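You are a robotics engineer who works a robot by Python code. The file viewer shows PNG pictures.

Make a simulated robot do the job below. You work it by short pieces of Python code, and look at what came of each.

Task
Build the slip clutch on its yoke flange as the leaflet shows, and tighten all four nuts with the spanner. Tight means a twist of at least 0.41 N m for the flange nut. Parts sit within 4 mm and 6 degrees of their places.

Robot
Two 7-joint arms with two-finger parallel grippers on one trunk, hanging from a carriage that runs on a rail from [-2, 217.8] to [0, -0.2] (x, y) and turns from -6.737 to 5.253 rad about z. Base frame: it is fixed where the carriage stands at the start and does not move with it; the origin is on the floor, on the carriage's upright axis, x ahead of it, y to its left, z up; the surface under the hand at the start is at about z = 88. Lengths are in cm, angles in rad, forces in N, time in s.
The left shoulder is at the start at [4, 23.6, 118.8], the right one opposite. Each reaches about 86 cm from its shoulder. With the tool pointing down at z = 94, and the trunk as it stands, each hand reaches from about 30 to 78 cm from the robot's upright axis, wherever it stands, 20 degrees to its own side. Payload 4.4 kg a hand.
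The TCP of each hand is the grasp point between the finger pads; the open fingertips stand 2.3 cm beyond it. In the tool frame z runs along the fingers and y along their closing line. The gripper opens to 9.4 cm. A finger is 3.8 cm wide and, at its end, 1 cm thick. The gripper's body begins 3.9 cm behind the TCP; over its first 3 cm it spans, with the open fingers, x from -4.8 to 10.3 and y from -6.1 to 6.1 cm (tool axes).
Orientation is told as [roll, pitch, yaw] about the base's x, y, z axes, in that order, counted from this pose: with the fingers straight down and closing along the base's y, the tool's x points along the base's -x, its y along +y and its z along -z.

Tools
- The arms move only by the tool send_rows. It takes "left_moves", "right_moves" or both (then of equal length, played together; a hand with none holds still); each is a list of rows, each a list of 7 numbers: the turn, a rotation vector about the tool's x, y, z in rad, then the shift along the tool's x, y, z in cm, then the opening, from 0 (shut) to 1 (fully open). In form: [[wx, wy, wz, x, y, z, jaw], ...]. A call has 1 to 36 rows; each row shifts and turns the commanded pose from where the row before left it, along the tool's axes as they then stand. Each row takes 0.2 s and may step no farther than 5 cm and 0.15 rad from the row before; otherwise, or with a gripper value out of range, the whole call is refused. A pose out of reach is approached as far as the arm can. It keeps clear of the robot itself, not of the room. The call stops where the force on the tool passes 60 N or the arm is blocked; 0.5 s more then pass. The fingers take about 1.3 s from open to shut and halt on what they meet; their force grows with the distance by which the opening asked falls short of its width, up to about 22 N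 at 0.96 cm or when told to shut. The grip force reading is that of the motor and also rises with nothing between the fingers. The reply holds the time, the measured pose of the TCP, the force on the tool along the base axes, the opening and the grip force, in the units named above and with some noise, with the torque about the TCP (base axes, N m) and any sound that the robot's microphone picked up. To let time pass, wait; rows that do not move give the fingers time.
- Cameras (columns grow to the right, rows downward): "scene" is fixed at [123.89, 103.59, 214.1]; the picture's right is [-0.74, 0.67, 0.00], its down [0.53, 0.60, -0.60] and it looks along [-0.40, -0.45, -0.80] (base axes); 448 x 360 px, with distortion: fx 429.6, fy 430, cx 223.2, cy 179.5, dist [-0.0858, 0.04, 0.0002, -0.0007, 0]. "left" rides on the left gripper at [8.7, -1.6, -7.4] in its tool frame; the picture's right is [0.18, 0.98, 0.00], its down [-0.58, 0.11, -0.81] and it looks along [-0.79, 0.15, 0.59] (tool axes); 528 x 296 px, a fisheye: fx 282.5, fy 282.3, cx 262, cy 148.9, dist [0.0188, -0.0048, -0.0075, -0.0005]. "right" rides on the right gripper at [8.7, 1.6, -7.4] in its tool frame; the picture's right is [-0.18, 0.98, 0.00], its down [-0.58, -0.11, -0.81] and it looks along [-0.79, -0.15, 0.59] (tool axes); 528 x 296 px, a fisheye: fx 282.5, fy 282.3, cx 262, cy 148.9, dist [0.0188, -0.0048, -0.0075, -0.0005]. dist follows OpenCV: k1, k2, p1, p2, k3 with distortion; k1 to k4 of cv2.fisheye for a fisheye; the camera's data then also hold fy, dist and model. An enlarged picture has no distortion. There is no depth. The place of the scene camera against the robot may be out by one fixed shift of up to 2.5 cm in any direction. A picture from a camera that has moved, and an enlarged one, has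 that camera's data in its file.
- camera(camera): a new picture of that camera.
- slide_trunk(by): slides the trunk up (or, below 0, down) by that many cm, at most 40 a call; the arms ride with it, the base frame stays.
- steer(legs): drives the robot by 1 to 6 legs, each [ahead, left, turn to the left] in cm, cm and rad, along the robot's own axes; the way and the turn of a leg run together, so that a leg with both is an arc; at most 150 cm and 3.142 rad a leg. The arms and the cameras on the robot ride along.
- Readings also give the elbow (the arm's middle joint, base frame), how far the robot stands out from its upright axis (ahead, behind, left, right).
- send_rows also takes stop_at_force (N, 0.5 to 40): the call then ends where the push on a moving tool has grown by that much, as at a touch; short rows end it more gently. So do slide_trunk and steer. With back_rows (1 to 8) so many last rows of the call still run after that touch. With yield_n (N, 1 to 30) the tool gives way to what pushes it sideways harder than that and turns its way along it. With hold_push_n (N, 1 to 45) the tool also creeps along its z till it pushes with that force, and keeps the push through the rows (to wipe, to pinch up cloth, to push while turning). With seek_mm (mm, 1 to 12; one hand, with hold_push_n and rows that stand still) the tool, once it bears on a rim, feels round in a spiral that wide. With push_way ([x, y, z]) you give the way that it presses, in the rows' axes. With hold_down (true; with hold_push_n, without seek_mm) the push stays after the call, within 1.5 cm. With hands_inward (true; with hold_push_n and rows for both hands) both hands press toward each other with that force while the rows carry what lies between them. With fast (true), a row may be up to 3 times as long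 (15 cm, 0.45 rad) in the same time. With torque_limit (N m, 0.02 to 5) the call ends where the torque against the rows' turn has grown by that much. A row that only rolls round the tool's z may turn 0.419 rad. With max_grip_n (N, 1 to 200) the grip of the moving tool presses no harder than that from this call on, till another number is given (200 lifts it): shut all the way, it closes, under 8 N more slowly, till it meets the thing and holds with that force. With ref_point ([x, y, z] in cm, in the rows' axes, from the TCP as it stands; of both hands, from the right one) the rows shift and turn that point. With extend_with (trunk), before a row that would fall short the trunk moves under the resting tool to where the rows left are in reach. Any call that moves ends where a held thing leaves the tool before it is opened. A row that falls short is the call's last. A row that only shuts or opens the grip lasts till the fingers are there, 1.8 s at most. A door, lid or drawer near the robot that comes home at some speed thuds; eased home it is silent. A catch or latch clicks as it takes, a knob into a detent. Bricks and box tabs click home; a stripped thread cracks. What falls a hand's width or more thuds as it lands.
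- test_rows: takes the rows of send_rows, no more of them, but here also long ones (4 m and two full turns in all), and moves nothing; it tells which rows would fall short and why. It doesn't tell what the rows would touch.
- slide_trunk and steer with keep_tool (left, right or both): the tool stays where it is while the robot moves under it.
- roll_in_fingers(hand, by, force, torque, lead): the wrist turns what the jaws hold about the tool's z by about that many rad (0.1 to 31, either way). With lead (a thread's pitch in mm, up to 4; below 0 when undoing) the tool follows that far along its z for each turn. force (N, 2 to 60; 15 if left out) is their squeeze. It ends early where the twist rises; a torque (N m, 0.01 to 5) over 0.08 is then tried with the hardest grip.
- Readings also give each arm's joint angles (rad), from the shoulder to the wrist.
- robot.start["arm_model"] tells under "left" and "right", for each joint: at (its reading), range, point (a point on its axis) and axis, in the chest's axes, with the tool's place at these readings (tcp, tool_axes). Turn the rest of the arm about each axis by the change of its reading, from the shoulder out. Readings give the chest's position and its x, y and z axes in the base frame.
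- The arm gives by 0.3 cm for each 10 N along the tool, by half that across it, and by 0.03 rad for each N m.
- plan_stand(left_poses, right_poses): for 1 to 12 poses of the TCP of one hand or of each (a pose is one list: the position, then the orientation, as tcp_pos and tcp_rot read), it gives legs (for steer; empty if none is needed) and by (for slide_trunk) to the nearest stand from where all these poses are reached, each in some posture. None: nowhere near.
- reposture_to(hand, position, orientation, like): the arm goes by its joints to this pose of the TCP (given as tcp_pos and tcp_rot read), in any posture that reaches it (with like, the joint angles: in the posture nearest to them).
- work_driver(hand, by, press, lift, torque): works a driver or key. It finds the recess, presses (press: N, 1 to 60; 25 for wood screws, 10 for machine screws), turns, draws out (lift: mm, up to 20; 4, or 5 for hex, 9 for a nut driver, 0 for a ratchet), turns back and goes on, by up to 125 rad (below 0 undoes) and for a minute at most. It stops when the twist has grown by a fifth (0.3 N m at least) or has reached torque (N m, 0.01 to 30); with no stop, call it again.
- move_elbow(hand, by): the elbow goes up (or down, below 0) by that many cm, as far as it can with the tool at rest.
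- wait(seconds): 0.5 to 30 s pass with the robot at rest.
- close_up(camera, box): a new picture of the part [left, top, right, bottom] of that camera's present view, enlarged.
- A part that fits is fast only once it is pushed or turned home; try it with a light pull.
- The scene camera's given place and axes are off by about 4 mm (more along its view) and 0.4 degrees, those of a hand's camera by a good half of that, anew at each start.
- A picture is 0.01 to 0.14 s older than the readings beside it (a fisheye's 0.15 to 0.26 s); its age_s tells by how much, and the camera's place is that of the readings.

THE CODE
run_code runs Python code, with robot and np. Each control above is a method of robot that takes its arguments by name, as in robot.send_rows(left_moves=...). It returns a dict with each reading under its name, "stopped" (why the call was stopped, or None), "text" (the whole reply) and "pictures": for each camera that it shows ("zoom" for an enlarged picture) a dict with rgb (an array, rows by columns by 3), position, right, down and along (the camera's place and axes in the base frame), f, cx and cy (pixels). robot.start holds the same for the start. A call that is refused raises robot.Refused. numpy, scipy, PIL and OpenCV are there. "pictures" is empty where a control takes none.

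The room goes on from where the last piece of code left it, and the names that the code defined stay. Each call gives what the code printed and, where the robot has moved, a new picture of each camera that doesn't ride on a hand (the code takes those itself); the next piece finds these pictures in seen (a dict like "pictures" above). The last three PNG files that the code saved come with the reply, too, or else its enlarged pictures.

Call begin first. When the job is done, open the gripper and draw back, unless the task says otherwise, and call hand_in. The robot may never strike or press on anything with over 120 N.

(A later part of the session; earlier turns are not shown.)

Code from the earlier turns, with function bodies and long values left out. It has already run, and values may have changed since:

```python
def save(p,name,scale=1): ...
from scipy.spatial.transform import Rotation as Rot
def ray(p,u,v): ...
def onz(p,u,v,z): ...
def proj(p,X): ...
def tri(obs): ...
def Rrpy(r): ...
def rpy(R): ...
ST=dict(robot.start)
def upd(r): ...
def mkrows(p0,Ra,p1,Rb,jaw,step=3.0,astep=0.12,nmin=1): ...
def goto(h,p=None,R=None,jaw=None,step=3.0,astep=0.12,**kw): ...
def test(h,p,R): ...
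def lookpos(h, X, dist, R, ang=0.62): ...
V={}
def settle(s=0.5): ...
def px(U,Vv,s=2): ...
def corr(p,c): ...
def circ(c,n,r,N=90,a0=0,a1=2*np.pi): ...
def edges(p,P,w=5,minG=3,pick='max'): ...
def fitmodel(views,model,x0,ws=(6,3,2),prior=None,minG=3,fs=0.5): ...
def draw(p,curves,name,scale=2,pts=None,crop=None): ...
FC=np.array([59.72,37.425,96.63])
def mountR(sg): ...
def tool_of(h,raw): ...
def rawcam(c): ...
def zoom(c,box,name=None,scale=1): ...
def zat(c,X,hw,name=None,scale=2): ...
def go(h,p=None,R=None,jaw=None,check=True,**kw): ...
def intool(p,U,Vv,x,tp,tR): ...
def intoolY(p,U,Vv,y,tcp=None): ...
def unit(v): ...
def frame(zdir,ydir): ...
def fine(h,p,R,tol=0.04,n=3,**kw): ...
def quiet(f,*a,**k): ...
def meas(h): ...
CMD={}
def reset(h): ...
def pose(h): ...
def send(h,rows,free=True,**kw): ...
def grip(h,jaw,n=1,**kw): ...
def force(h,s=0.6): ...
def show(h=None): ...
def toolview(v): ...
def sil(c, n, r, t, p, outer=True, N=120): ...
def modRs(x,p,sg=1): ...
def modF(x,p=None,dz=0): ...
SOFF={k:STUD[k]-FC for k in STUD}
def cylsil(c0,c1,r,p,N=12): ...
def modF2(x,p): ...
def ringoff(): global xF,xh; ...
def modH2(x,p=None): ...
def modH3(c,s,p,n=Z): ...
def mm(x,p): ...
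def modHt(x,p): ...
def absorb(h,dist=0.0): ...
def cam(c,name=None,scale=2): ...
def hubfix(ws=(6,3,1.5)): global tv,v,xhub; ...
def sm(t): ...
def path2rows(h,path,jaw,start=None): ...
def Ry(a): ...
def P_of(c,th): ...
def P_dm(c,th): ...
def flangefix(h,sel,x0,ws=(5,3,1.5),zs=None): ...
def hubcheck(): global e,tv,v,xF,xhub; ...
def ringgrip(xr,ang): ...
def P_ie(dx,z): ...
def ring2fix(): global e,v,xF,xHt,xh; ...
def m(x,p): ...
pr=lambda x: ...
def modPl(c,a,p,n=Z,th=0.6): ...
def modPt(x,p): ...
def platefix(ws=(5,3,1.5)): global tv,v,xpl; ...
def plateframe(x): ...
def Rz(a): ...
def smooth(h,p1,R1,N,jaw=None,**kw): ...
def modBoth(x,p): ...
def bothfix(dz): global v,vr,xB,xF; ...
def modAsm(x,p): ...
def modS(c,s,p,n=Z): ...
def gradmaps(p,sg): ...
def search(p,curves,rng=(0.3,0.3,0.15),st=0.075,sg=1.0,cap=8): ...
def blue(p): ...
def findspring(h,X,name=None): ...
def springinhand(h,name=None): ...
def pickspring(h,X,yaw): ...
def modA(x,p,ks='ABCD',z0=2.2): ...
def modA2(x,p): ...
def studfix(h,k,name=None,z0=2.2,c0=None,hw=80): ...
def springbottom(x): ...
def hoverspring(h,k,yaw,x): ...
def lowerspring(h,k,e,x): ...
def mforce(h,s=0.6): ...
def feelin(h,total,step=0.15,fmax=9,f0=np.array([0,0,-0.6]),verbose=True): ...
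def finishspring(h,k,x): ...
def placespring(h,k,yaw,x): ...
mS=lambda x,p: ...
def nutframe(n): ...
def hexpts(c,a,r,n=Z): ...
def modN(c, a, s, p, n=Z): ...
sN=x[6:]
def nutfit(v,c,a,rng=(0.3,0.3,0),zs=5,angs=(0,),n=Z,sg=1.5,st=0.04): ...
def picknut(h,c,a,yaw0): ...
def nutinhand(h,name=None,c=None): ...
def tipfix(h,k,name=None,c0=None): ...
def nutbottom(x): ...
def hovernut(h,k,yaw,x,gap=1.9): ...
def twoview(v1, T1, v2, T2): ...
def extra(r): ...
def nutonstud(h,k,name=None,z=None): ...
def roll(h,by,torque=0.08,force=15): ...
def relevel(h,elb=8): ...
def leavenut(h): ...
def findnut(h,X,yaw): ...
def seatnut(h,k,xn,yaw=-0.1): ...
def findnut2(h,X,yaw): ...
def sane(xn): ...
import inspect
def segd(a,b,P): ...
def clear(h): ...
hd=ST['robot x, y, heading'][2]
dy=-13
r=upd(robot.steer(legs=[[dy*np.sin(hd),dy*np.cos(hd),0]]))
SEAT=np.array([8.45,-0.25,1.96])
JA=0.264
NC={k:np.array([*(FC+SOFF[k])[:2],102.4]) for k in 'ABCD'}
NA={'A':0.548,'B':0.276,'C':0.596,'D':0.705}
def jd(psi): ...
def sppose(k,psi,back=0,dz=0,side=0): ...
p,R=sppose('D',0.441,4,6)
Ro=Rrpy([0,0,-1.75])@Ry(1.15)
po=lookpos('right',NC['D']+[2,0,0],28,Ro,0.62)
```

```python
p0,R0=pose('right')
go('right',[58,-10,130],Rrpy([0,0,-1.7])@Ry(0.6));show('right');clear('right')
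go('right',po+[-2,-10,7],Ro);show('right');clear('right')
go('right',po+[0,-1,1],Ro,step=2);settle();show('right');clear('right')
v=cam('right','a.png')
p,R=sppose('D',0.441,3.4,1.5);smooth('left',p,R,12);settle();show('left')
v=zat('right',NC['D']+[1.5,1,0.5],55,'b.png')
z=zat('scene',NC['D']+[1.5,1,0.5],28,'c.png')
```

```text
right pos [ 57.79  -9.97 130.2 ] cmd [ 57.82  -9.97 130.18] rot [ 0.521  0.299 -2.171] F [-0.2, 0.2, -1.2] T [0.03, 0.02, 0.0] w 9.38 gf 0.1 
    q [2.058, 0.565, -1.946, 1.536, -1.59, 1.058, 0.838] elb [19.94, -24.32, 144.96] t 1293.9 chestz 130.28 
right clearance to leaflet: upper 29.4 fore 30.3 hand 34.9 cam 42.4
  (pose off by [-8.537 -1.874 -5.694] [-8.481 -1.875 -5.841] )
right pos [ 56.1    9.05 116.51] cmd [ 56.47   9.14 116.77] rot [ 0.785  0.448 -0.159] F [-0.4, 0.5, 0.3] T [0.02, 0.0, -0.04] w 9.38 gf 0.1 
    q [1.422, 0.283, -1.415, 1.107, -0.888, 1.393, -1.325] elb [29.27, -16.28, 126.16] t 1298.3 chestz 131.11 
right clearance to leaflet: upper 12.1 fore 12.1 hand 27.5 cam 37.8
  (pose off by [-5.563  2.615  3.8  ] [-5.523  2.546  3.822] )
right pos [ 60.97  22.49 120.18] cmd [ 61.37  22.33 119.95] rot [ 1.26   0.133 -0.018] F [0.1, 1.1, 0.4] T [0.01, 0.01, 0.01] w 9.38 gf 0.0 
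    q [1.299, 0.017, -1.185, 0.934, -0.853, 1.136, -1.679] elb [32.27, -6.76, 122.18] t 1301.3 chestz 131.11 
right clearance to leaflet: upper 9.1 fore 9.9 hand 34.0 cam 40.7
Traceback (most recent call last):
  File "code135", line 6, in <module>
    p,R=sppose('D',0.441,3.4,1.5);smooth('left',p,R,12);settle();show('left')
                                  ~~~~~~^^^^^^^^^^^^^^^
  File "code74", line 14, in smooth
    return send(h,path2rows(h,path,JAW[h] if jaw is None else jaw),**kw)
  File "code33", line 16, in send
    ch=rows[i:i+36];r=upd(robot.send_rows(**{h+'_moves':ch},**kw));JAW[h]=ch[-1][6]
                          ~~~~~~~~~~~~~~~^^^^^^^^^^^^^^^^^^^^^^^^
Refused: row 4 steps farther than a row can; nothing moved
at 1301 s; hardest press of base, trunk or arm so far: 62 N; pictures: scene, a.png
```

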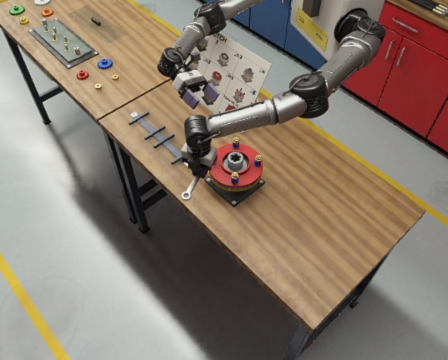

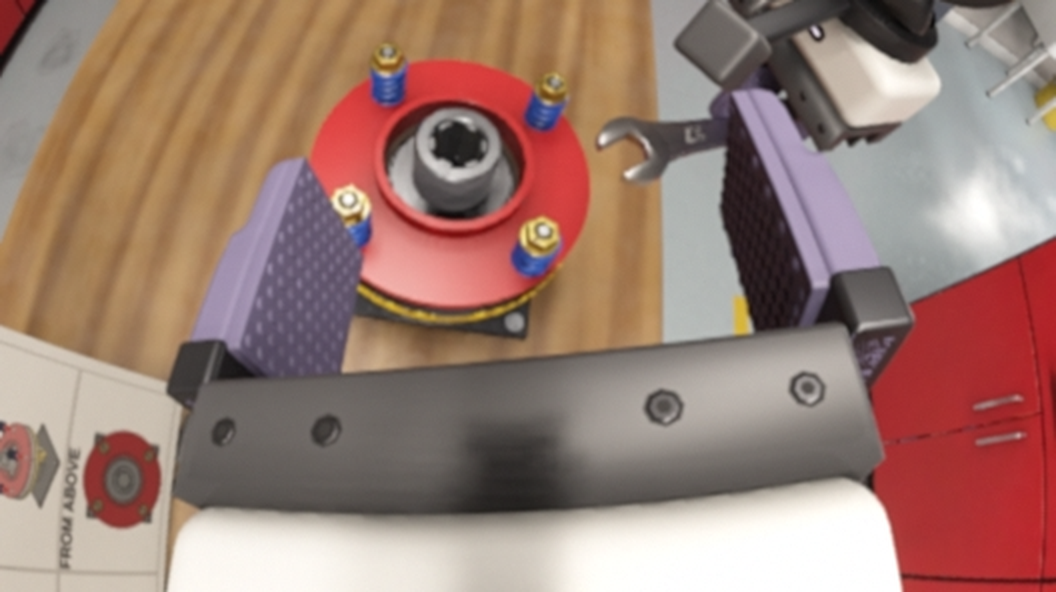

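```python
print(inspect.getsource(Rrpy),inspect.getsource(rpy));print(R0)
R0=np.diag([-1.,1,-1])
import types
names=set()
for fn in [Rrpy,rpy,upd,pose,show,mkrows,send,goto,test,cam,lookpos,settle,zat,px,corr,rawcam,tool_of,mountR,go,meas,reset,absorb,grip,smooth,path2rows,sm,mforce,proj,ray,onz,tri,zoom,save,draw,fitmodel,edges,search,modN,nutonstud,circ,hexpts,nutframe,unit,Ry,Rz]:
    def rec(co):
        names.update(co.co_names)
        for k in co.co_consts:
            if isinstance(k,types.CodeType): rec(k)
    rec(fn.__code__)
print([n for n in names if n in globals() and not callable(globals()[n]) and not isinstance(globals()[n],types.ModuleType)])
settle();reset('left');reset('right');show('left');show('right');clear('left');clear('right')
print(pose('left')[1],pose('right')[1]);print(ST['text'])
```

```text
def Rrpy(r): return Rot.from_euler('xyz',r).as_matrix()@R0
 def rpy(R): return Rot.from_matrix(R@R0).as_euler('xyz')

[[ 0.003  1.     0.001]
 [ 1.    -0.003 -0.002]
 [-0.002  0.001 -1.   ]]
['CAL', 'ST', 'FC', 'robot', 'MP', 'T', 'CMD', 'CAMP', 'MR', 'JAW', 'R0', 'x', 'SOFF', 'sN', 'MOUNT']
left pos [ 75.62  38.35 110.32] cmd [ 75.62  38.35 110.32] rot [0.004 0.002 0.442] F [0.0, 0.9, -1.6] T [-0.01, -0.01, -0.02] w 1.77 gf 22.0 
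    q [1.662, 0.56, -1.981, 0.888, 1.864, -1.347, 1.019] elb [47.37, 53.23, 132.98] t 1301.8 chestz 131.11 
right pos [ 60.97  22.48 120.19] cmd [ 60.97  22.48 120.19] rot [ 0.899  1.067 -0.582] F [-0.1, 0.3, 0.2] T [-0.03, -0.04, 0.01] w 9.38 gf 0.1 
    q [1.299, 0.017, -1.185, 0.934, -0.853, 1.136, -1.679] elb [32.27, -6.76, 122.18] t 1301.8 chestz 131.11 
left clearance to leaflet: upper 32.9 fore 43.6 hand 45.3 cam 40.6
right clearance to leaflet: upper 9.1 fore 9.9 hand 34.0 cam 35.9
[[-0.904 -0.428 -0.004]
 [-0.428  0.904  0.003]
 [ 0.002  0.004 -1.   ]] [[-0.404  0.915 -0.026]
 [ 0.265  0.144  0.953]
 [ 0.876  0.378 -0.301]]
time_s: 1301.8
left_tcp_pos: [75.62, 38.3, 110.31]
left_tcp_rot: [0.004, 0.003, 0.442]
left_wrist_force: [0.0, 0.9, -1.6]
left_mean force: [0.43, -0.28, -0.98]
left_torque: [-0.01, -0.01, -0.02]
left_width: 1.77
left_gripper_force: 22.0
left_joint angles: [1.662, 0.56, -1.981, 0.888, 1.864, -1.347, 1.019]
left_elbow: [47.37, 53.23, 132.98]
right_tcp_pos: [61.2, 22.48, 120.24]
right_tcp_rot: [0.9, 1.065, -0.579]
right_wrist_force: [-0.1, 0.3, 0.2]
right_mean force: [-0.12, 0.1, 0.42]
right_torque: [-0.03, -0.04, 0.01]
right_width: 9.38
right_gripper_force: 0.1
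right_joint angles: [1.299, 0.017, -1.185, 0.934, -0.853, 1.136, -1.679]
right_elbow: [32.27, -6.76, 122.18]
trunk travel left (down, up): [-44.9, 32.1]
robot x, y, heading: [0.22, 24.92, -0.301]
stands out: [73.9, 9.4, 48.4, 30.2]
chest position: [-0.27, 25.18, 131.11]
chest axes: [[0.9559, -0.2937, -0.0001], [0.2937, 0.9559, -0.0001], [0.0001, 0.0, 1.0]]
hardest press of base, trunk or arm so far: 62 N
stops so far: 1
at 1302 s; hardest press of base, trunk or arm so far: 62 N; pictures: scene
```

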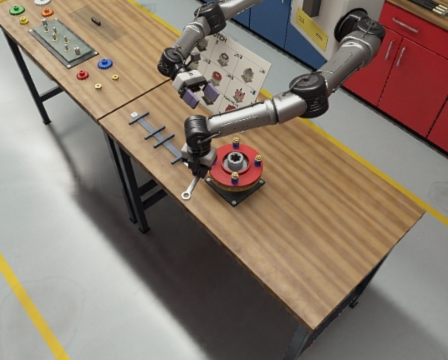

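```python
r=upd(robot.move_elbow(hand='right',by=10));settle();reset('right');show('right');clear('right')
p,R=sppose('D',0.441,3.4,1.2);print(p,pose('left')[0]);smooth('left',p,R,14);settle();show('left')
v=cam('right','a.png')
V['d1']=v=zat('right',NC['D']+[1.5,1,0.5],45,'b.png')
V['d1s']=z=zat('scene',NC['D']+[1.5,1,0.5],28,'c.png')
```

```text
right pos [ 61.05  22.54 120.17] cmd [ 61.05  22.54 120.17] rot [ 0.898  1.067 -0.582] F [0.9, 0.0, 0.4] T [0.02, 0.01, 0.02] w 9.38 gf 0.0 
    q [1.56, 0.026, -1.843, 0.915, -0.063, 0.99, -2.046] elb [33.16, -7.49, 131.83] t 1304.0 chestz 132.83 
right clearance to leaflet: upper 17.7 fore 18.8 hand 34.1 cam 36.0
[ 75.355  38.09  105.56 ] [ 75.624  38.352 110.316]
left pos [ 75.59  38.28 105.49] cmd [ 75.47  38.18 105.52] rot [-0.005 -0.002  0.443] F [-0.6, 0.2, -2.1] T [0.0, 0.01, 0.02] w 1.77 gf 21.7 
    q [1.517, 0.55, -1.878, 0.843, 1.765, -1.288, 1.012] elb [47.51, 52.75, 130.43] t 1307.6 chestz 132.83
at 1308 s; hardest press of base, trunk or arm so far: 62 N; pictures: scene, a.png, b.png, c.png
```

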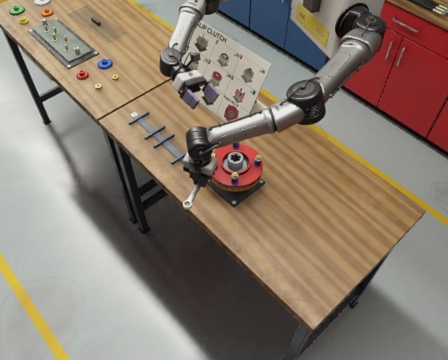

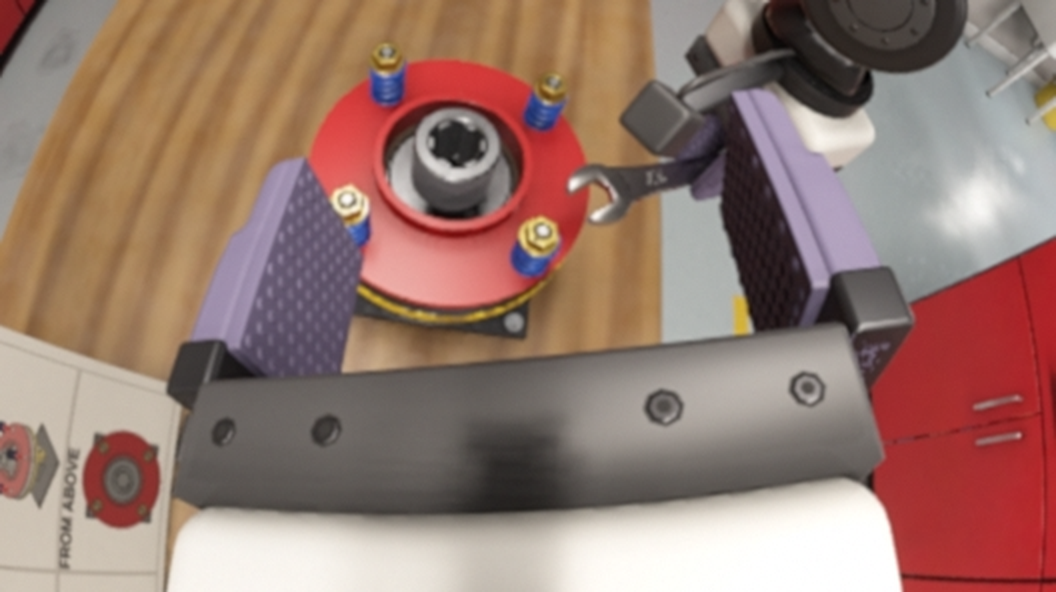

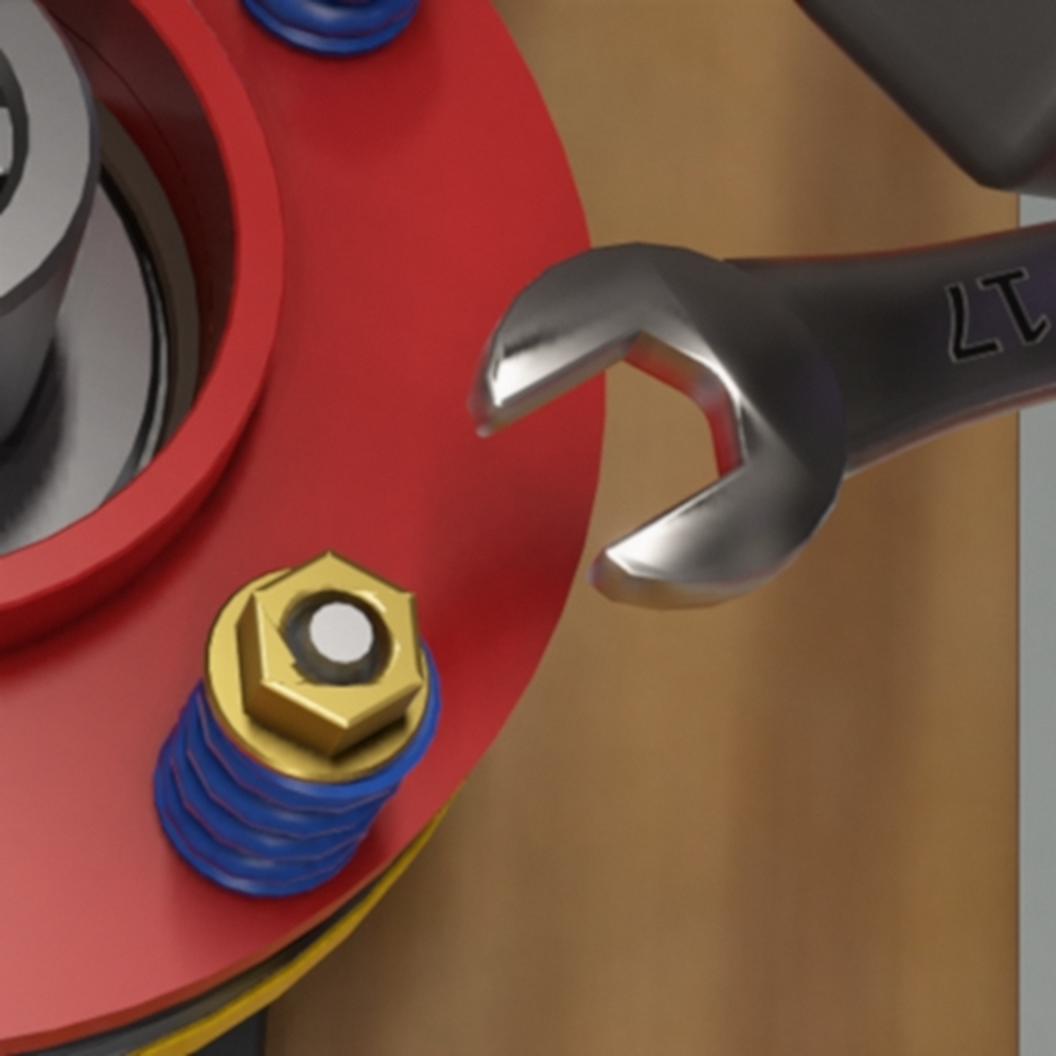

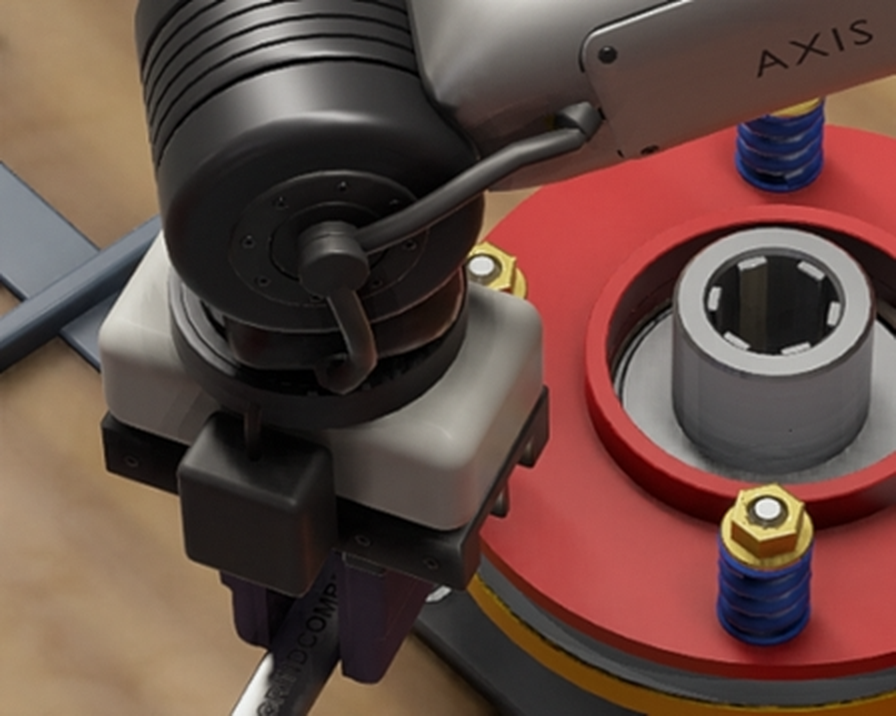

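```python
v=V['d1'];zs=pose('left')[0][2]-SEAT[2]+0.31
Hn=np.array([onz(v,*px(*q),102.75) for q in [(330,553),(412,596),(419,680),(344,725),(264,684),(255,597)]]);cn=Hn.mean(0)
print(cn,np.linalg.norm(Hn-cn,axis=1),np.arctan2((Hn-cn)[:,1],(Hn-cn)[:,0])%(np.pi/3))
Q=np.array([onz(v,*px(*q),zs) for q in [(641,331),(744,462),(495,405),(607,552)]]);print(Q,np.linalg.norm(Q[0]-Q[1]),np.linalg.norm(Q[2]-Q[3]))
d=unit(Q[2]+Q[3]-Q[0]-Q[1]);seat=(Q[0]+Q[1])/2+0.49*d;print('jaw dir',np.arctan2(d[1],d[0])%(np.pi/3),'seat',seat)
n=np.array([-d[1],d[0],0]);print('nut from seat: along',(cn-seat)@d,'side',(cn-seat)@n)
pl,Rl=pose('left');sw=pl+Rl@SEAT;print('by arm: along',(NC['D']-sw)@d,'side',(NC['D']-sw)@n)
def modJ(c,a,g=0.865):
    d=np.array([np.cos(a),np.sin(a),0]);n=np.array([-d[1],d[0],0]);c=np.array(c,float);t=np.linspace(0.08,0.92,16)[:,None];L=[]
    for s in (1,-1):
        k=c-0.49*d+s*g*n;L.append(k+t*1.82*d);L.append(k+t[::2]*0.8*(c-0.98*d-k))
    cc=c-0.2*d
    for s in (1,-1):
        th=a+s*np.linspace(0.75,2.3,24);L.append(cc+1.9*np.stack([np.cos(th),np.sin(th),0*th],1))
    return L
_=draw(v,modJ(seat,np.arctan2(d[1],d[0]))+modN(cn,0.705,sN,v)[:6],'a.png')
```

```text
[ 65.049  31.726 102.75 ] [0.937 0.95  0.909 0.926 0.939 0.919] [0.694 0.711 0.729 0.68  0.738 0.729]
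[[ 67.642  35.185 103.865]
 [ 68.799  33.93  103.865]
 [ 66.182  34.012 103.865]
 [ 67.429  32.633 103.865]] 1.7075914283237799 1.8583775783153704
jaw dir 0.7175069619540178 seat [ 67.851  34.235 103.865]
nut from seat: along 3.761223743460312 side 0.04763829131857911
by arm: along 3.5508792941466187 side -0.061971251261560396
at 1308 s; hardest press of base, trunk or arm so far: 62 N; pictures: a.png
```

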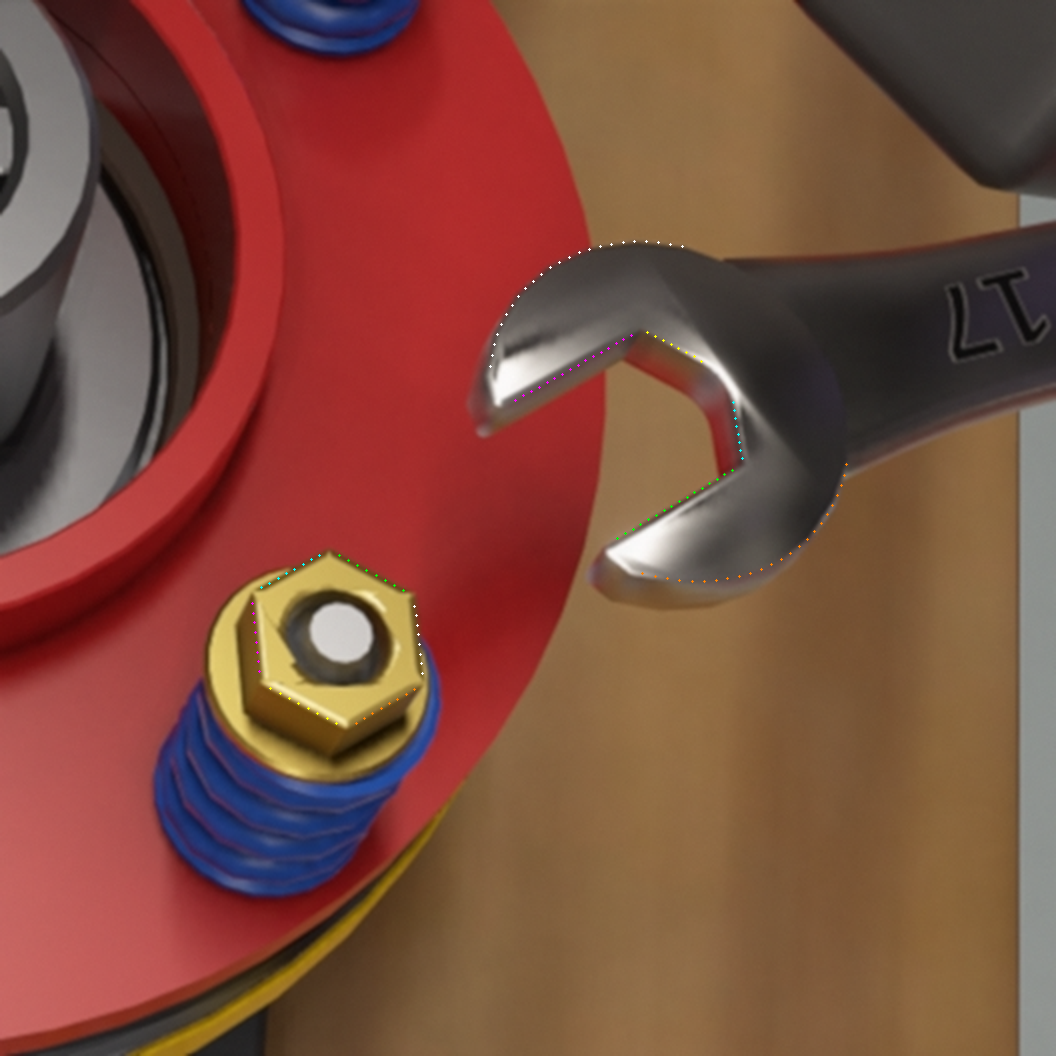

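```python
def wrench(h='left',n=3):
    Fs=[];Ts=[]
    for i in range(n):
        settle(0.5);Fs.append(ST[h+'_mean force']);Ts.append(ST[h+'_torque'])
    return np.mean(Fs,0),np.mean(Ts,0)
def jawnow():
    pl,Rl=pose('left');return pl+Rl@SEAT,rpy(Rl)[2]+np.pi+JA
ROFF=np.array([-0.18,-0.33,0])
def jawfit(k,name='a.png',hw=36,fitnut=True):
    sw,aj=jawnow();v=zat('right',(sw+NC[k])/2+ROFF,hw)
    cn=np.array([*NC[k][:2],102.75])+ROFF
    cn=cn+search(v,modN(cn,NA[k],sN,v)[:7],(0.4,0.4,0),0.05,1.5,cap=6)
    xn=quiet(fitmodel,[v],lambda x,p:modN([x[0],x[1],102.75],x[2],sN,p)[:6],[cn[0],cn[1],NA[k]],ws=(4,2.5,1.5),minG=1.0)
    zj=sw[2]+0.31;cj=np.array([*(sw[:2]+xn[:2]-NC[k][:2]),zj])
    cj=cj+search(v,modJ(cj,aj),(0.35,0.35,0),0.05,1.5,cap=6)
    xj=quiet(fitmodel,[v],lambda x,p:modJ([x[0],x[1],zj],x[2]),[cj[0],cj[1],aj],ws=(4,2.5,1.5),minG=1.0,prior=lambda x:[(x[2]-aj)*100])
    d=np.array([np.cos(aj),np.sin(aj)]);n=np.array([-d[1],d[0]]);e=xn[:2]-xj[:2];e2=(NC[k]-sw)[:2]
    print('vision: along %.2f side %.3f  nut corner %.3f jaw %.3f | arm: along %.2f side %.3f dz %.2f'%(e@d,e@n,xn[2]%(np.pi/3),xj[2]%(np.pi/3),e2@d,e2@n,sw[2]-NC[k][2]))
    if name: draw(v,modJ([xj[0],xj[1],zj],xj[2])+modN([xn[0],xn[1],102.75],xn[2],sN,v)[:6],name)
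    return e@d,e@n,v
def sgo(k,psi,back,dz=0,side=0,**kw):
    p,R=sppose(k,psi,back,dz,side);return goto('left',p,R,step=0.5,astep=0.05,**kw)
sgo('D',0.441,2.8,0.3);settle();sgo('D',0.441,2.4,0.02);F0,T0=wrench(n=4);print(F0,T0);show('left')
al,sd,v=jawfit('D')
```

```text
[-0.05  -0.223 -1.43 ] [ 0.     0.    -0.007]
left pos [ 74.78  37.4  104.32] cmd [ 74.65  37.44 104.36] rot [0.005 0.003 0.441] F [-0.1, 0.2, -1.1] T [-0.02, -0.02, -0.02] w 1.77 gf 22.2 
    q [1.504, 0.552, -1.881, 0.881, 1.751, -1.274, 1.052] elb [47.35, 52.95, 129.63] t 1312.0 chestz 132.83 
vision: along 2.55 side 0.130  nut corner 0.699 jaw 0.717 | arm: along 2.44 side -0.035 dz 0.01
at 1312 s; hardest press of base, trunk or arm so far: 62 N; pictures: scene, a.png
```

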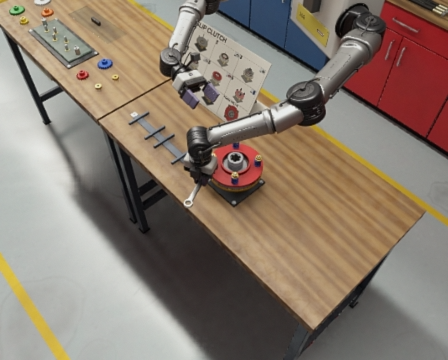

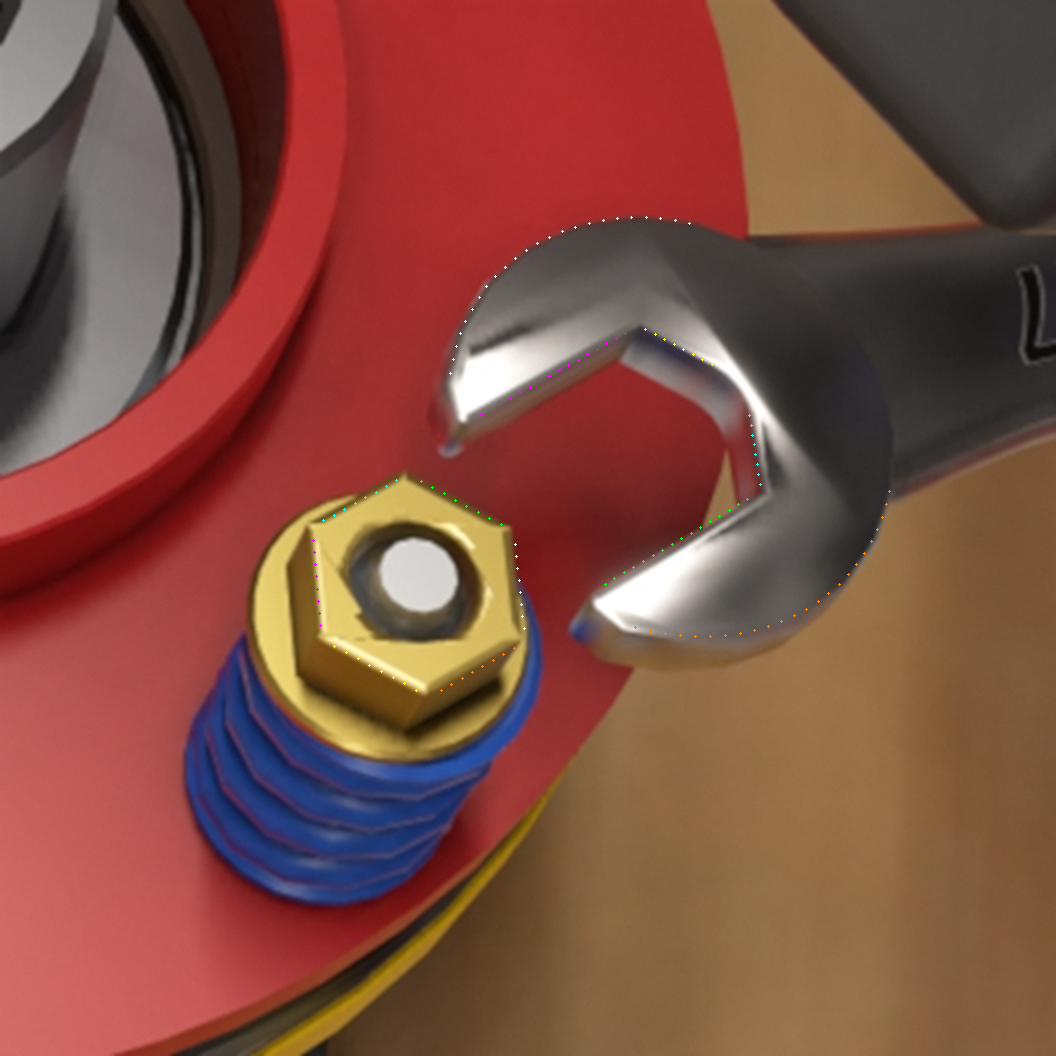

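```python
def jforce(F,psi):
    d=jd(psi);n=np.array([-d[1],d[0],0]);return np.array([F@d,F@n,F[2]])
def slideon(k,psi,back,side,dz=0.02,end=-0.4,fstop=4.0):
    nb=0
    while back>end:
        back-=0.2 if (back>2.1 or 0.45<back<1.4) else 0.12
        sgo(k,psi,back,dz,side,free=False);F,Tq=wrench(n=1);f=jforce(F-F0,psi)
        print('back %.2f side %.2f'%(back,side),'F along,side,up',np.round(f,1),'T',np.round(Tq-T0,2))
        for i in range(3):
            if abs(f[1])<1.2: break
            side+=np.sign(f[1])*min(0.08,0.025*abs(f[1])+0.01);sgo(k,psi,back,dz,side,free=False);F,Tq=wrench(n=1);f=jforce(F-F0,psi)
            print('    side %.2f'%side,np.round(f,1),'T',np.round(Tq-T0,2))
        if f[0]<-fstop or abs(f[2])>2: break
    return back,side
sgo('D',0.435,2.2,0.02,0.11);settle();al,sd,v=jawfit('D',None)
back,side=slideon('D',0.435,2.2,0.11+np.clip(sd,-0.1,0.1)*0.7)
al,sd,v=jawfit('D');show('left')
```

```text
vision: along 2.35 side 0.175  nut corner 0.701 jaw 0.718 | arm: along 2.21 side -0.076 dz 0.01
back 2.00 side 0.18 F along,side,up [-0.3 -0.5 -0.1] T [-0.01 -0.01  0.03]
back 1.88 side 0.18 F along,side,up [ 0.1 -0.1  0.6] T [ 0.01 -0.01 -0.  ]
back 1.76 side 0.18 F along,side,up [-0.2  0.2  0.1] T [ 0.01 -0.01  0.02]
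back 1.64 side 0.18 F along,side,up [-0.3 -0.   0.3] T [ 0.04 -0.01 -0.01]
back 1.52 side 0.18 F along,side,up [-0.8 -0.3  0.1] T [-0.02 -0.01  0.01]
back 1.40 side 0.18 F along,side,up [-0.1 -0.3  0.3] T [0.02 0.   0.01]
back 1.20 side 0.18 F along,side,up [-0.2 -0.2  0.1] T [ 0.02  0.   -0.01]
back 1.00 side 0.18 F along,side,up [0.6 0.2 0.5] T [ 0.   -0.02 -0.01]
back 0.80 side 0.18 F along,side,up [-0.  -0.2  0.2] T [-0.03  0.    0.01]
back 0.60 side 0.18 F along,side,up [ 0.  -0.7  0.1] T [ 0.03  0.01 -0.03]
back 0.40 side 0.18 F along,side,up [-0.6 -0.1 -0.4] T [ 0.01 -0.01 -0.05]
back 0.28 side 0.18 F along,side,up [0.  0.4 0.2] T [ 0.04 -0.03  0.01]
back 0.16 side 0.18 F along,side,up [ 0.  -0.1  0.1] T [-0.01  0.03 -0.01]
back 0.04 side 0.18 F along,side,up [-1.2 -0.3  0.1] T [ 0.04  0.   -0.01]
back -0.08 side 0.18 F along,side,up [-2.9  0.3  0.5] T [ 0.03  0.   -0.06]
back -0.20 side 0.18 F along,side,up [-6.2  0.6 -0.1] T [ 0.06 -0.1  -0.07]
vision: along 0.16 side 0.021  nut corner 0.705 jaw 0.738 | arm: along -0.20 side -0.180 dz 0.02
left pos [ 72.88  35.68 104.55] cmd [ 72.75  35.57 104.38] rot [ 0.006 -0.003  0.432] F [4.8, 2.7, -2.4] T [0.06, -0.1, -0.08] w 1.77 gf 21.8 
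    q [1.518, 0.572, -1.883, 1.004, 1.716, -1.264, 1.145] elb [47.31, 53.69, 130.33] t 1328.9 chestz 132.91
at 1329 s; hardest press of base, trunk or arm so far: 62 N; pictures: scene, a.png
```

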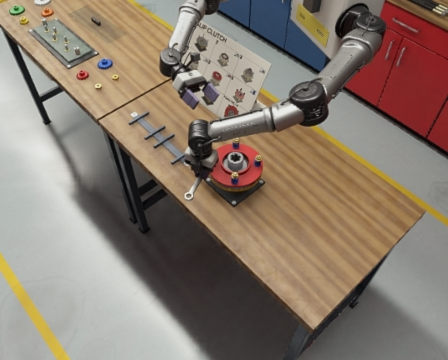

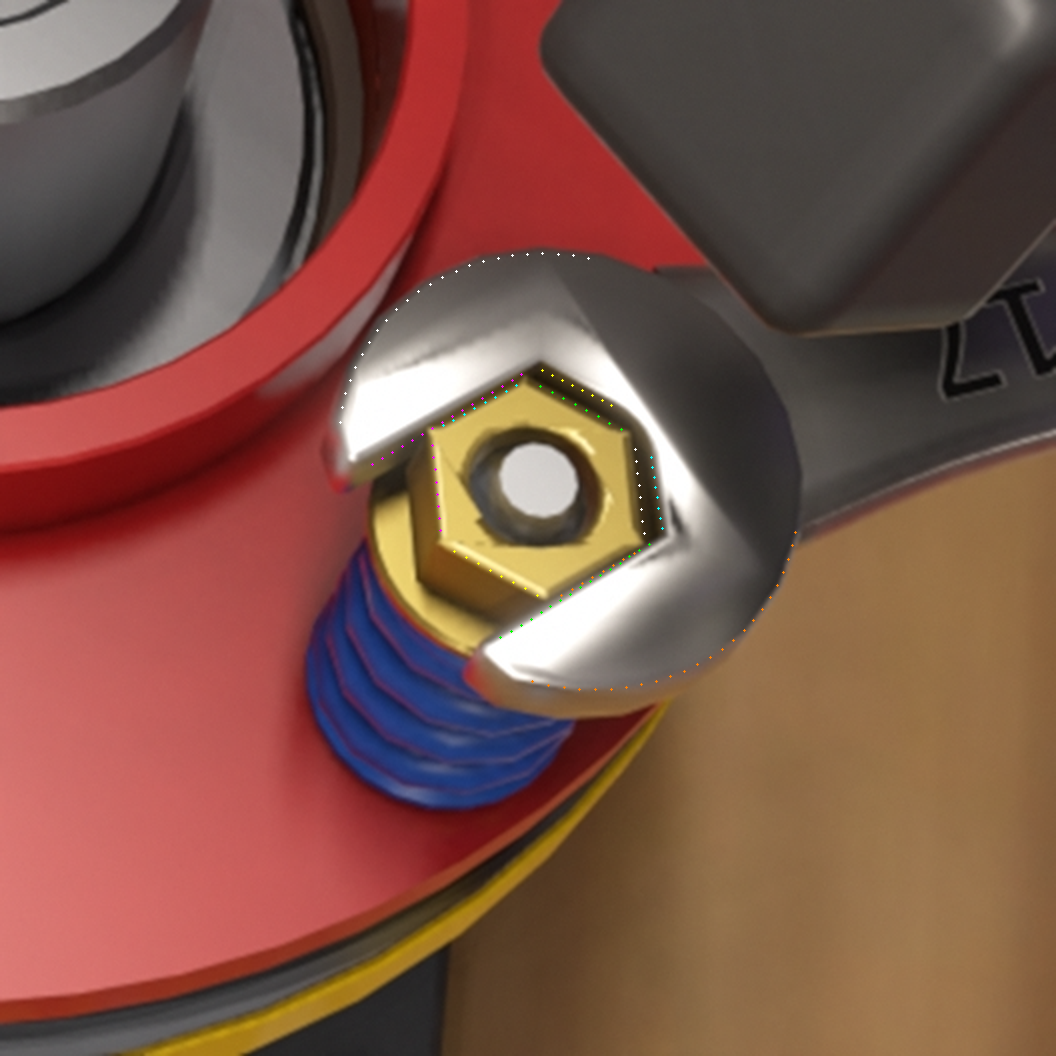

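```python
def twist(k,n=2):
    F,Tq=wrench(n=n);F=F-F0;Tq=Tq-T0;r=(np.array(ST['left_tcp_pos'])-NC[k])/100
    return Tq[2]+r[0]*F[1]-r[1]*F[0],F,Tq
psi=0.435;back=0.12;side=0.18;dz=-0.08
sgo('D',psi,back,0.02,side,free=False);sgo('D',psi,back,dz,side,free=False);t,F,Tq=twist('D');print('twist %.2f'%t,jforce(F,psi),Tq,ST['left_tcp_pos'])
for i in range(8):
    psi-=0.025;sgo('D',psi,back,dz,side,free=False);t,F,Tq=twist('D')
    print('psi %.3f meas %.3f twist %.2f'%(psi,ST['left_tcp_rot'][2],t),np.round(jforce(F,psi),1),np.round(Tq,2),'w',ST['left_width'])
    if t>0.3: break
al,sd,v=jawfit('D')
```

```text
twist 0.02 [-0.418 -0.272 -0.075] [ 0.     0.015 -0.007] [72.86, 35.82, 104.33]
psi 0.410 meas 0.405 twist 0.04 [-0.4 -0.1 -0.1] [-0.02 -0.01  0.02] w 1.77
psi 0.385 meas 0.382 twist 0.03 [-0.6 -0.1  0. ] [-0.02  0.    0.01] w 1.77
psi 0.360 meas 0.361 twist 0.01 [-0.   0.  -0.3] [ 0.   -0.02  0.01] w 1.77
psi 0.335 meas 0.330 twist 0.04 [-1.  -1.2 -0.2] [ 0.03  0.02 -0.08] w 1.77
psi 0.310 meas 0.306 twist 0.01 [ 0.1 -0.9  0.3] [ 0.01  0.   -0.06] w 1.77
psi 0.285 meas 0.281 twist 0.05 [-0.6 -1.3 -0.5] [ 0.05 -0.06 -0.07] w 1.77
psi 0.260 meas 0.253 twist 0.04 [ 0.2 -2.1 -0.1] [ 0.04  0.03 -0.13] w 1.77
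psi 0.235 meas 0.232 twist 0.02 [ 0.1 -2.3 -0.6] [ 0.03 -0.   -0.16] w 1.77
vision: along 0.33 side 0.092  nut corner 0.544 jaw 0.496 | arm: along 0.12 side -0.180 dz -0.08
at 1344 s; hardest press of base, trunk or arm so far: 62 N; pictures: scene, a.png
```

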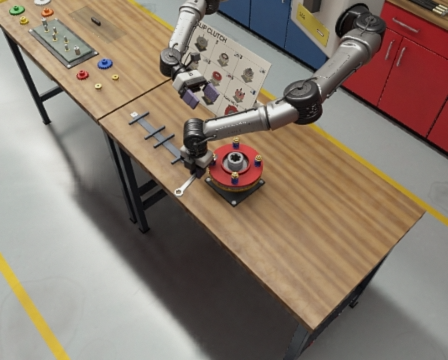

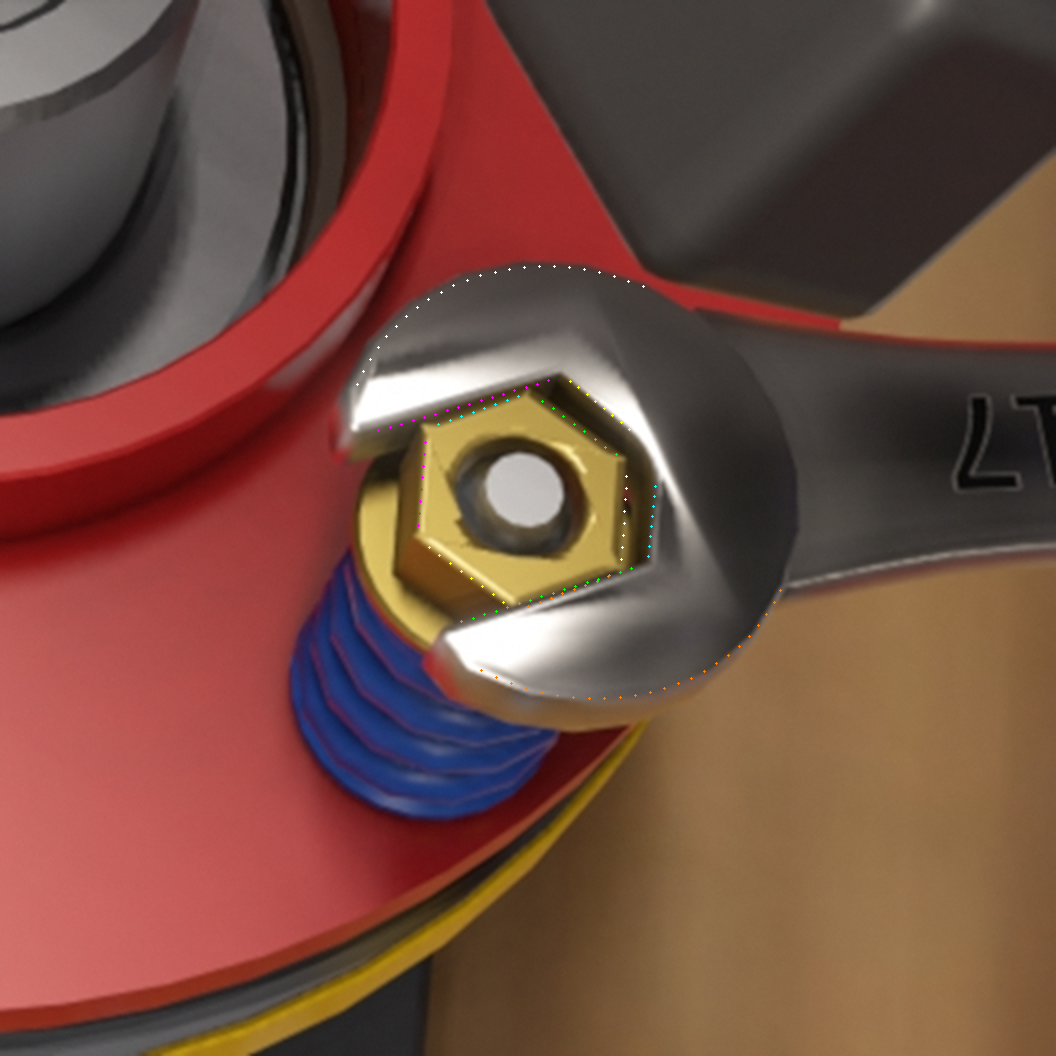

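```python
pr_,Rr_=pose('right')
go('right',[55,11,124],Rr_@Ry(0.15),step=2);settle();show('right');clear('right')
def turnon(k,n,st=0.05,tmax=0.3,psimin=-1.0):
    global psi,back,side,dz
    for i in range(n):
        if psi-st<psimin: print('end of swing');break
        psi-=st;sgo(k,psi,back,dz,side,free=False);t,F,Tq=twist(k,1);f=jforce(F,psi)
        print('psi %.3f meas %.3f twist %.2f'%(psi,ST['left_tcp_rot'][2],t),np.round(f,1),np.round(Tq,2),'w',ST['left_width'],'b %.2f s %.2f'%(back,side))
        if t>tmax: break
        if abs(f[1])>1.5 and t<0.2: side+=np.sign(f[1])*0.04
        if f[0]<-2.5: back+=0.04
        if f[2]>1.0: dz+=0.04
    return t
side=0.13;back=0.08
t=turnon('D',14)
v=zat('right',NC['D']+ROFF,36,'a.png')
```

```text
right pos [ 55.3   11.12 123.86] cmd [ 55.2   11.04 123.94] rot [ 1.162  1.143 -0.286] F [-0.8, 0.3, -0.4] T [-0.01, -0.03, 0.04] w 9.38 gf 0.0 
    q [1.557, 0.372, -1.735, 1.236, -0.059, 1.08, -2.066] elb [27.95, -19.27, 131.9] t 1346.0 chestz 132.92 
right clearance to leaflet: upper 17.6 fore 17.5 hand 30.5 cam 32.7
psi 0.185 meas 0.186 twist 0.01 [-2.3  0.3  0.1] [-0.03  0.02 -0.01] w 1.77 b 0.08 s 0.13
psi 0.135 meas 0.134 twist 0.06 [-1.2 -0.1  0.7] [-0.01  0.01  0.03] w 1.77 b 0.08 s 0.13
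psi 0.085 meas 0.080 twist 0.09 [-3.2 -0.7 -0.6] [ 0.08 -0.1  -0.03] w 1.77 b 0.08 s 0.13
psi 0.035 meas 0.029 twist 0.04 [-2.7 -0.9 -0.2] [ 0.09 -0.07 -0.09] w 1.77 b 0.12 s 0.13
psi -0.015 meas -0.018 twist 0.02 [-0.8 -0.7 -0.1] [ 0.01  0.02 -0.05] w 1.77 b 0.16 s 0.13
psi -0.065 meas -0.069 twist 0.13 [-2.3 -0.9  0.6] [-0.02 -0.04  0.01] w 1.77 b 0.16 s 0.13
psi -0.115 meas -0.119 twist 0.03 [-3.5 -0.7  0.5] [ 0.01 -0.1  -0.09] w 1.77 b 0.16 s 0.13
psi -0.165 meas -0.173 twist 0.06 [ 0.6 -2.5  0.3] [-0.01 -0.02 -0.13] w 1.77 b 0.20 s 0.13
psi -0.215 meas -0.215 twist 0.14 [-1.3 -2.1  0.6] [-0.04 -0.02 -0.06] w 1.77 b 0.20 s 0.09
psi -0.265 meas -0.267 twist 0.08 [-2.4 -0.8 -0.5] [-0.01 -0.12 -0.03] w 1.77 b 0.20 s 0.05
psi -0.315 meas -0.319 twist 0.14 [-2.  -0.8 -0.3] [ 0.02 -0.1   0.03] w 1.77 b 0.20 s 0.05
psi -0.365 meas -0.365 twist 0.14 [-0.4 -1.9  0.1] [-0.02  0.02 -0.03] w 1.77 b 0.20 s 0.05
psi -0.415 meas -0.415 twist 0.07 [-0.9  1.   1.3] [-0.04  0.07  0.14] w 1.77 b 0.20 s 0.01
psi -0.465 meas -0.465 twist 0.16 [-3.4  0.3 -0.4] [-0.05 -0.15  0.13] w 1.77 b 0.20 s 0.01
at 1363 s; hardest press of base, trunk or arm so far: 62 N; pictures: scene, a.png
```

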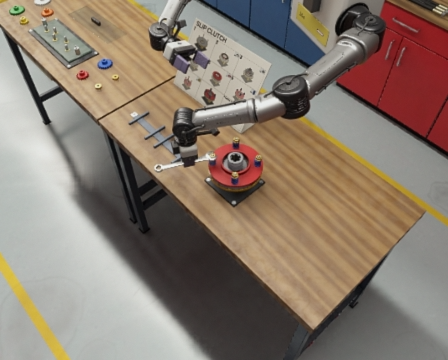

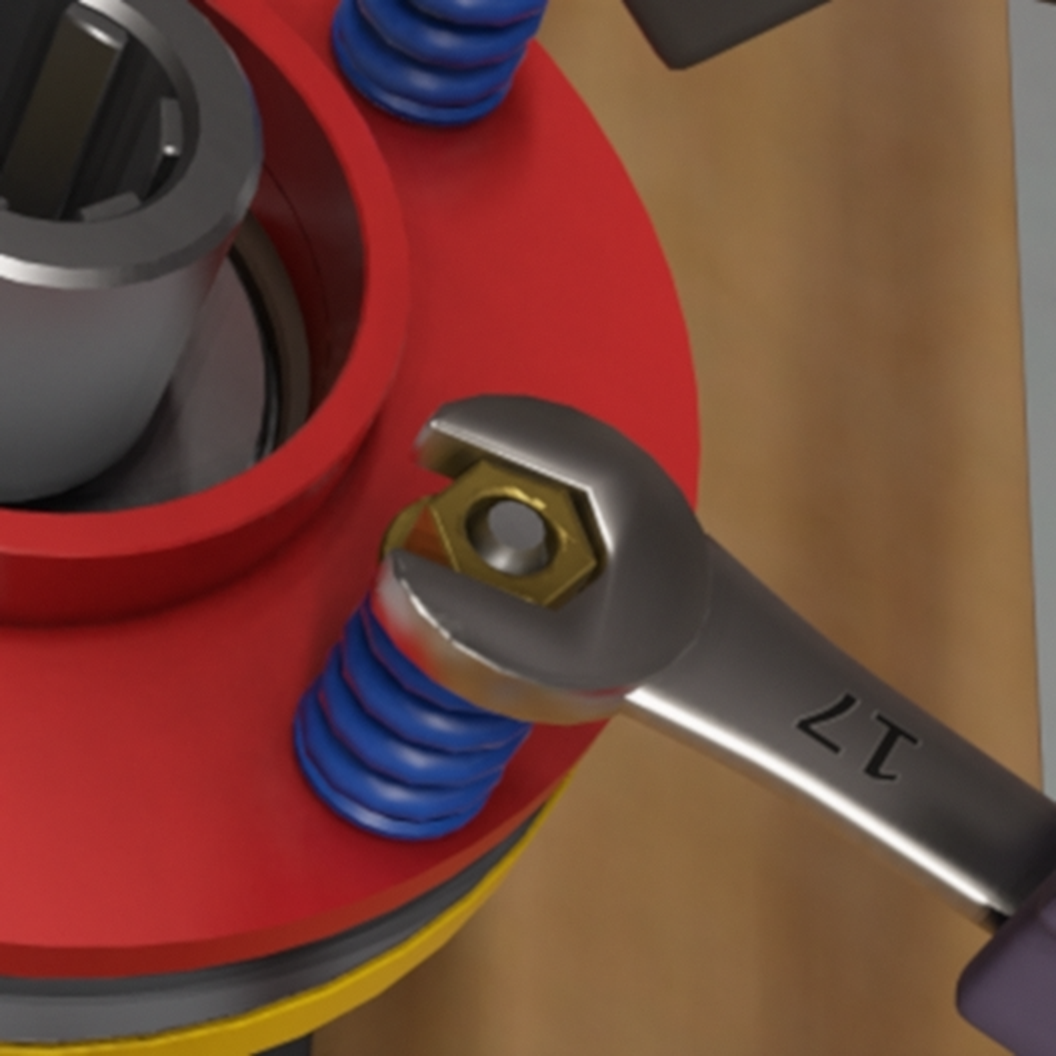

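```python
NC['D']=NC['D']+[0.21,-0.07,0];back=0.06;side=0.0
def tw_now(k,key='left_wrist_force'):
    F=np.array(ST[key])-F0;Tq=np.array(ST['left_torque'])-T0;r=(np.array(ST['left_tcp_pos'])-NC[k])/100
    return Tq[2]+r[0]*F[1]-r[1]*F[0]
sgo('D',psi,back,dz,side,free=False)
for j in range(2):
    psi-=0.1;sgo('D',psi,back,dz,side,free=False);L=[tw_now('D')]
    for i in range(5): settle(0.5);L.append(tw_now('D','left_mean force'))
    print(psi,np.round(L,2),np.round(jforce(np.array(ST['left_mean force'])-F0,psi),1))
pl,Rl=pose('left');ref=Rl.T@(NC['D']+[0,0,dz]-pl);print(ref)
r=upd(robot.send_rows(left_moves=[[0,0,0.025,0,0,0,0.0]]*8,ref_point=ref.tolist(),torque_limit=0.1));print(extra(r),tw_now('D'));reset('left');show('left')
print([round(twist('D',1)[0],2) for i in range(3)])
```

```text
-0.5650000000000002 [0.23 0.1  0.1  0.05 0.06 0.07] [-0.  -0.2 -1. ]
-0.6650000000000001 [0.14 0.23 0.15 0.16 0.13 0.09] [-0.9 -1.5 -0.7]
[ 8.508 -0.266  1.96 ]
['time_s: 1371.0', "left joints allow a turn about the tool's z of: [2.967, -2.793]", 'hardest press of base, trunk or arm so far: 62 N', 'stops so far: 1', 'stopped in row 3 (left hand): the torque grew by the amount asked; the commanded pose is now the measured one'] 0.012423272061702947
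left pos [ 72.12  26.79 104.37] cmd [ 72.12  26.79 104.37] rot [ 0.004  0.003 -0.686] F [-0.5, 0.2, -1.1] T [0.01, 0.03, 0.0] w 1.77 gf 21.8 
    q [1.471, 0.396, -1.796, 0.895, 1.662, -1.312, 0.108] elb [47.91, 47.25, 128.93] t 1371.0 chestz 133.0 stopped in row 3 (left hand): the torque grew by the amount asked; the commanded pose is now the measured one
[np.float64(0.05), np.float64(-0.0), np.float64(0.02)]
at 1373 s; hardest press of base, trunk or arm so far: 62 N; pictures: scene
```

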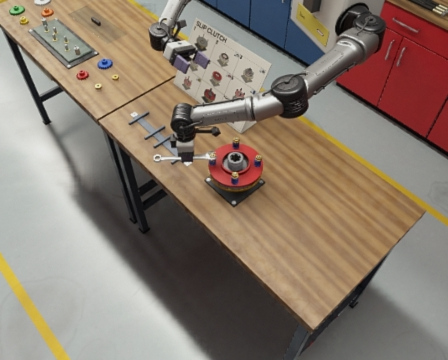

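```python
def probe(k,lim,ang=0.1,st=0.025):
    global psi
    pl,Rl=pose('left');ref=Rl.T@(NC[k]+[0,0,dz]-pl);n=int(round(ang/st));y0=ST['left_tcp_rot'][2]
    r=upd(robot.send_rows(left_moves=[[0,0,st,0,0,0,0.0]]*n,ref_point=ref.tolist(),torque_limit=lim))
    t=tw_now(k);F=np.array(ST['left_wrist_force'])-F0;Tz=ST['left_torque'][2]
    if r['stopped']: settle();reset('left');psi=psi+((rpy(pose('left')[1])[2]-psi+np.pi)%(2*np.pi)-np.pi)
    else:
        psi-=n*st;c=CMD['left'];Rn=Rl@Rot.from_rotvec([0,0,n*st]).as_matrix();c['p']=pl+Rl@ref-Rn@ref;c['R']=Rn
    snd=[l for l in r['text'].split('\n') if 'sound' in l.lower() or 'heard' in l.lower() or 'crack' in l.lower()]
    print('limit %.2f'%lim,'STOP '+r['stopped'][:17] if r['stopped'] else 'passed','psi %.3f twist now %.2f Tz %.2f'%(psi,t,Tz),np.round(jforce(F,psi),1),snd)
    return bool(r['stopped']),t
psi=rpy(pose('left')[1])[2]
for lim in (0.15,0.2,0.25,0.3):
    sgo('D',psi,back,dz,side,free=False)
    s_,t=probe('D',lim,0.125)
    if not s_: break
```

```text
limit 0.15 STOP stopped in row 3  psi -0.719 twist now -0.02 Tz 0.00 [ 1.2 -0.  -0.5] []
limit 0.20 STOP stopped in row 5  psi -0.803 twist now 0.00 Tz 0.05 [-0.1  0.7  0. ] []
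limit 0.25 passed psi -0.928 twist now 0.36 Tz 0.24 [-2.5 -0.7  0.9] []
at 1379 s; hardest press of base, trunk or arm so far: 62 N; pictures: scene
```

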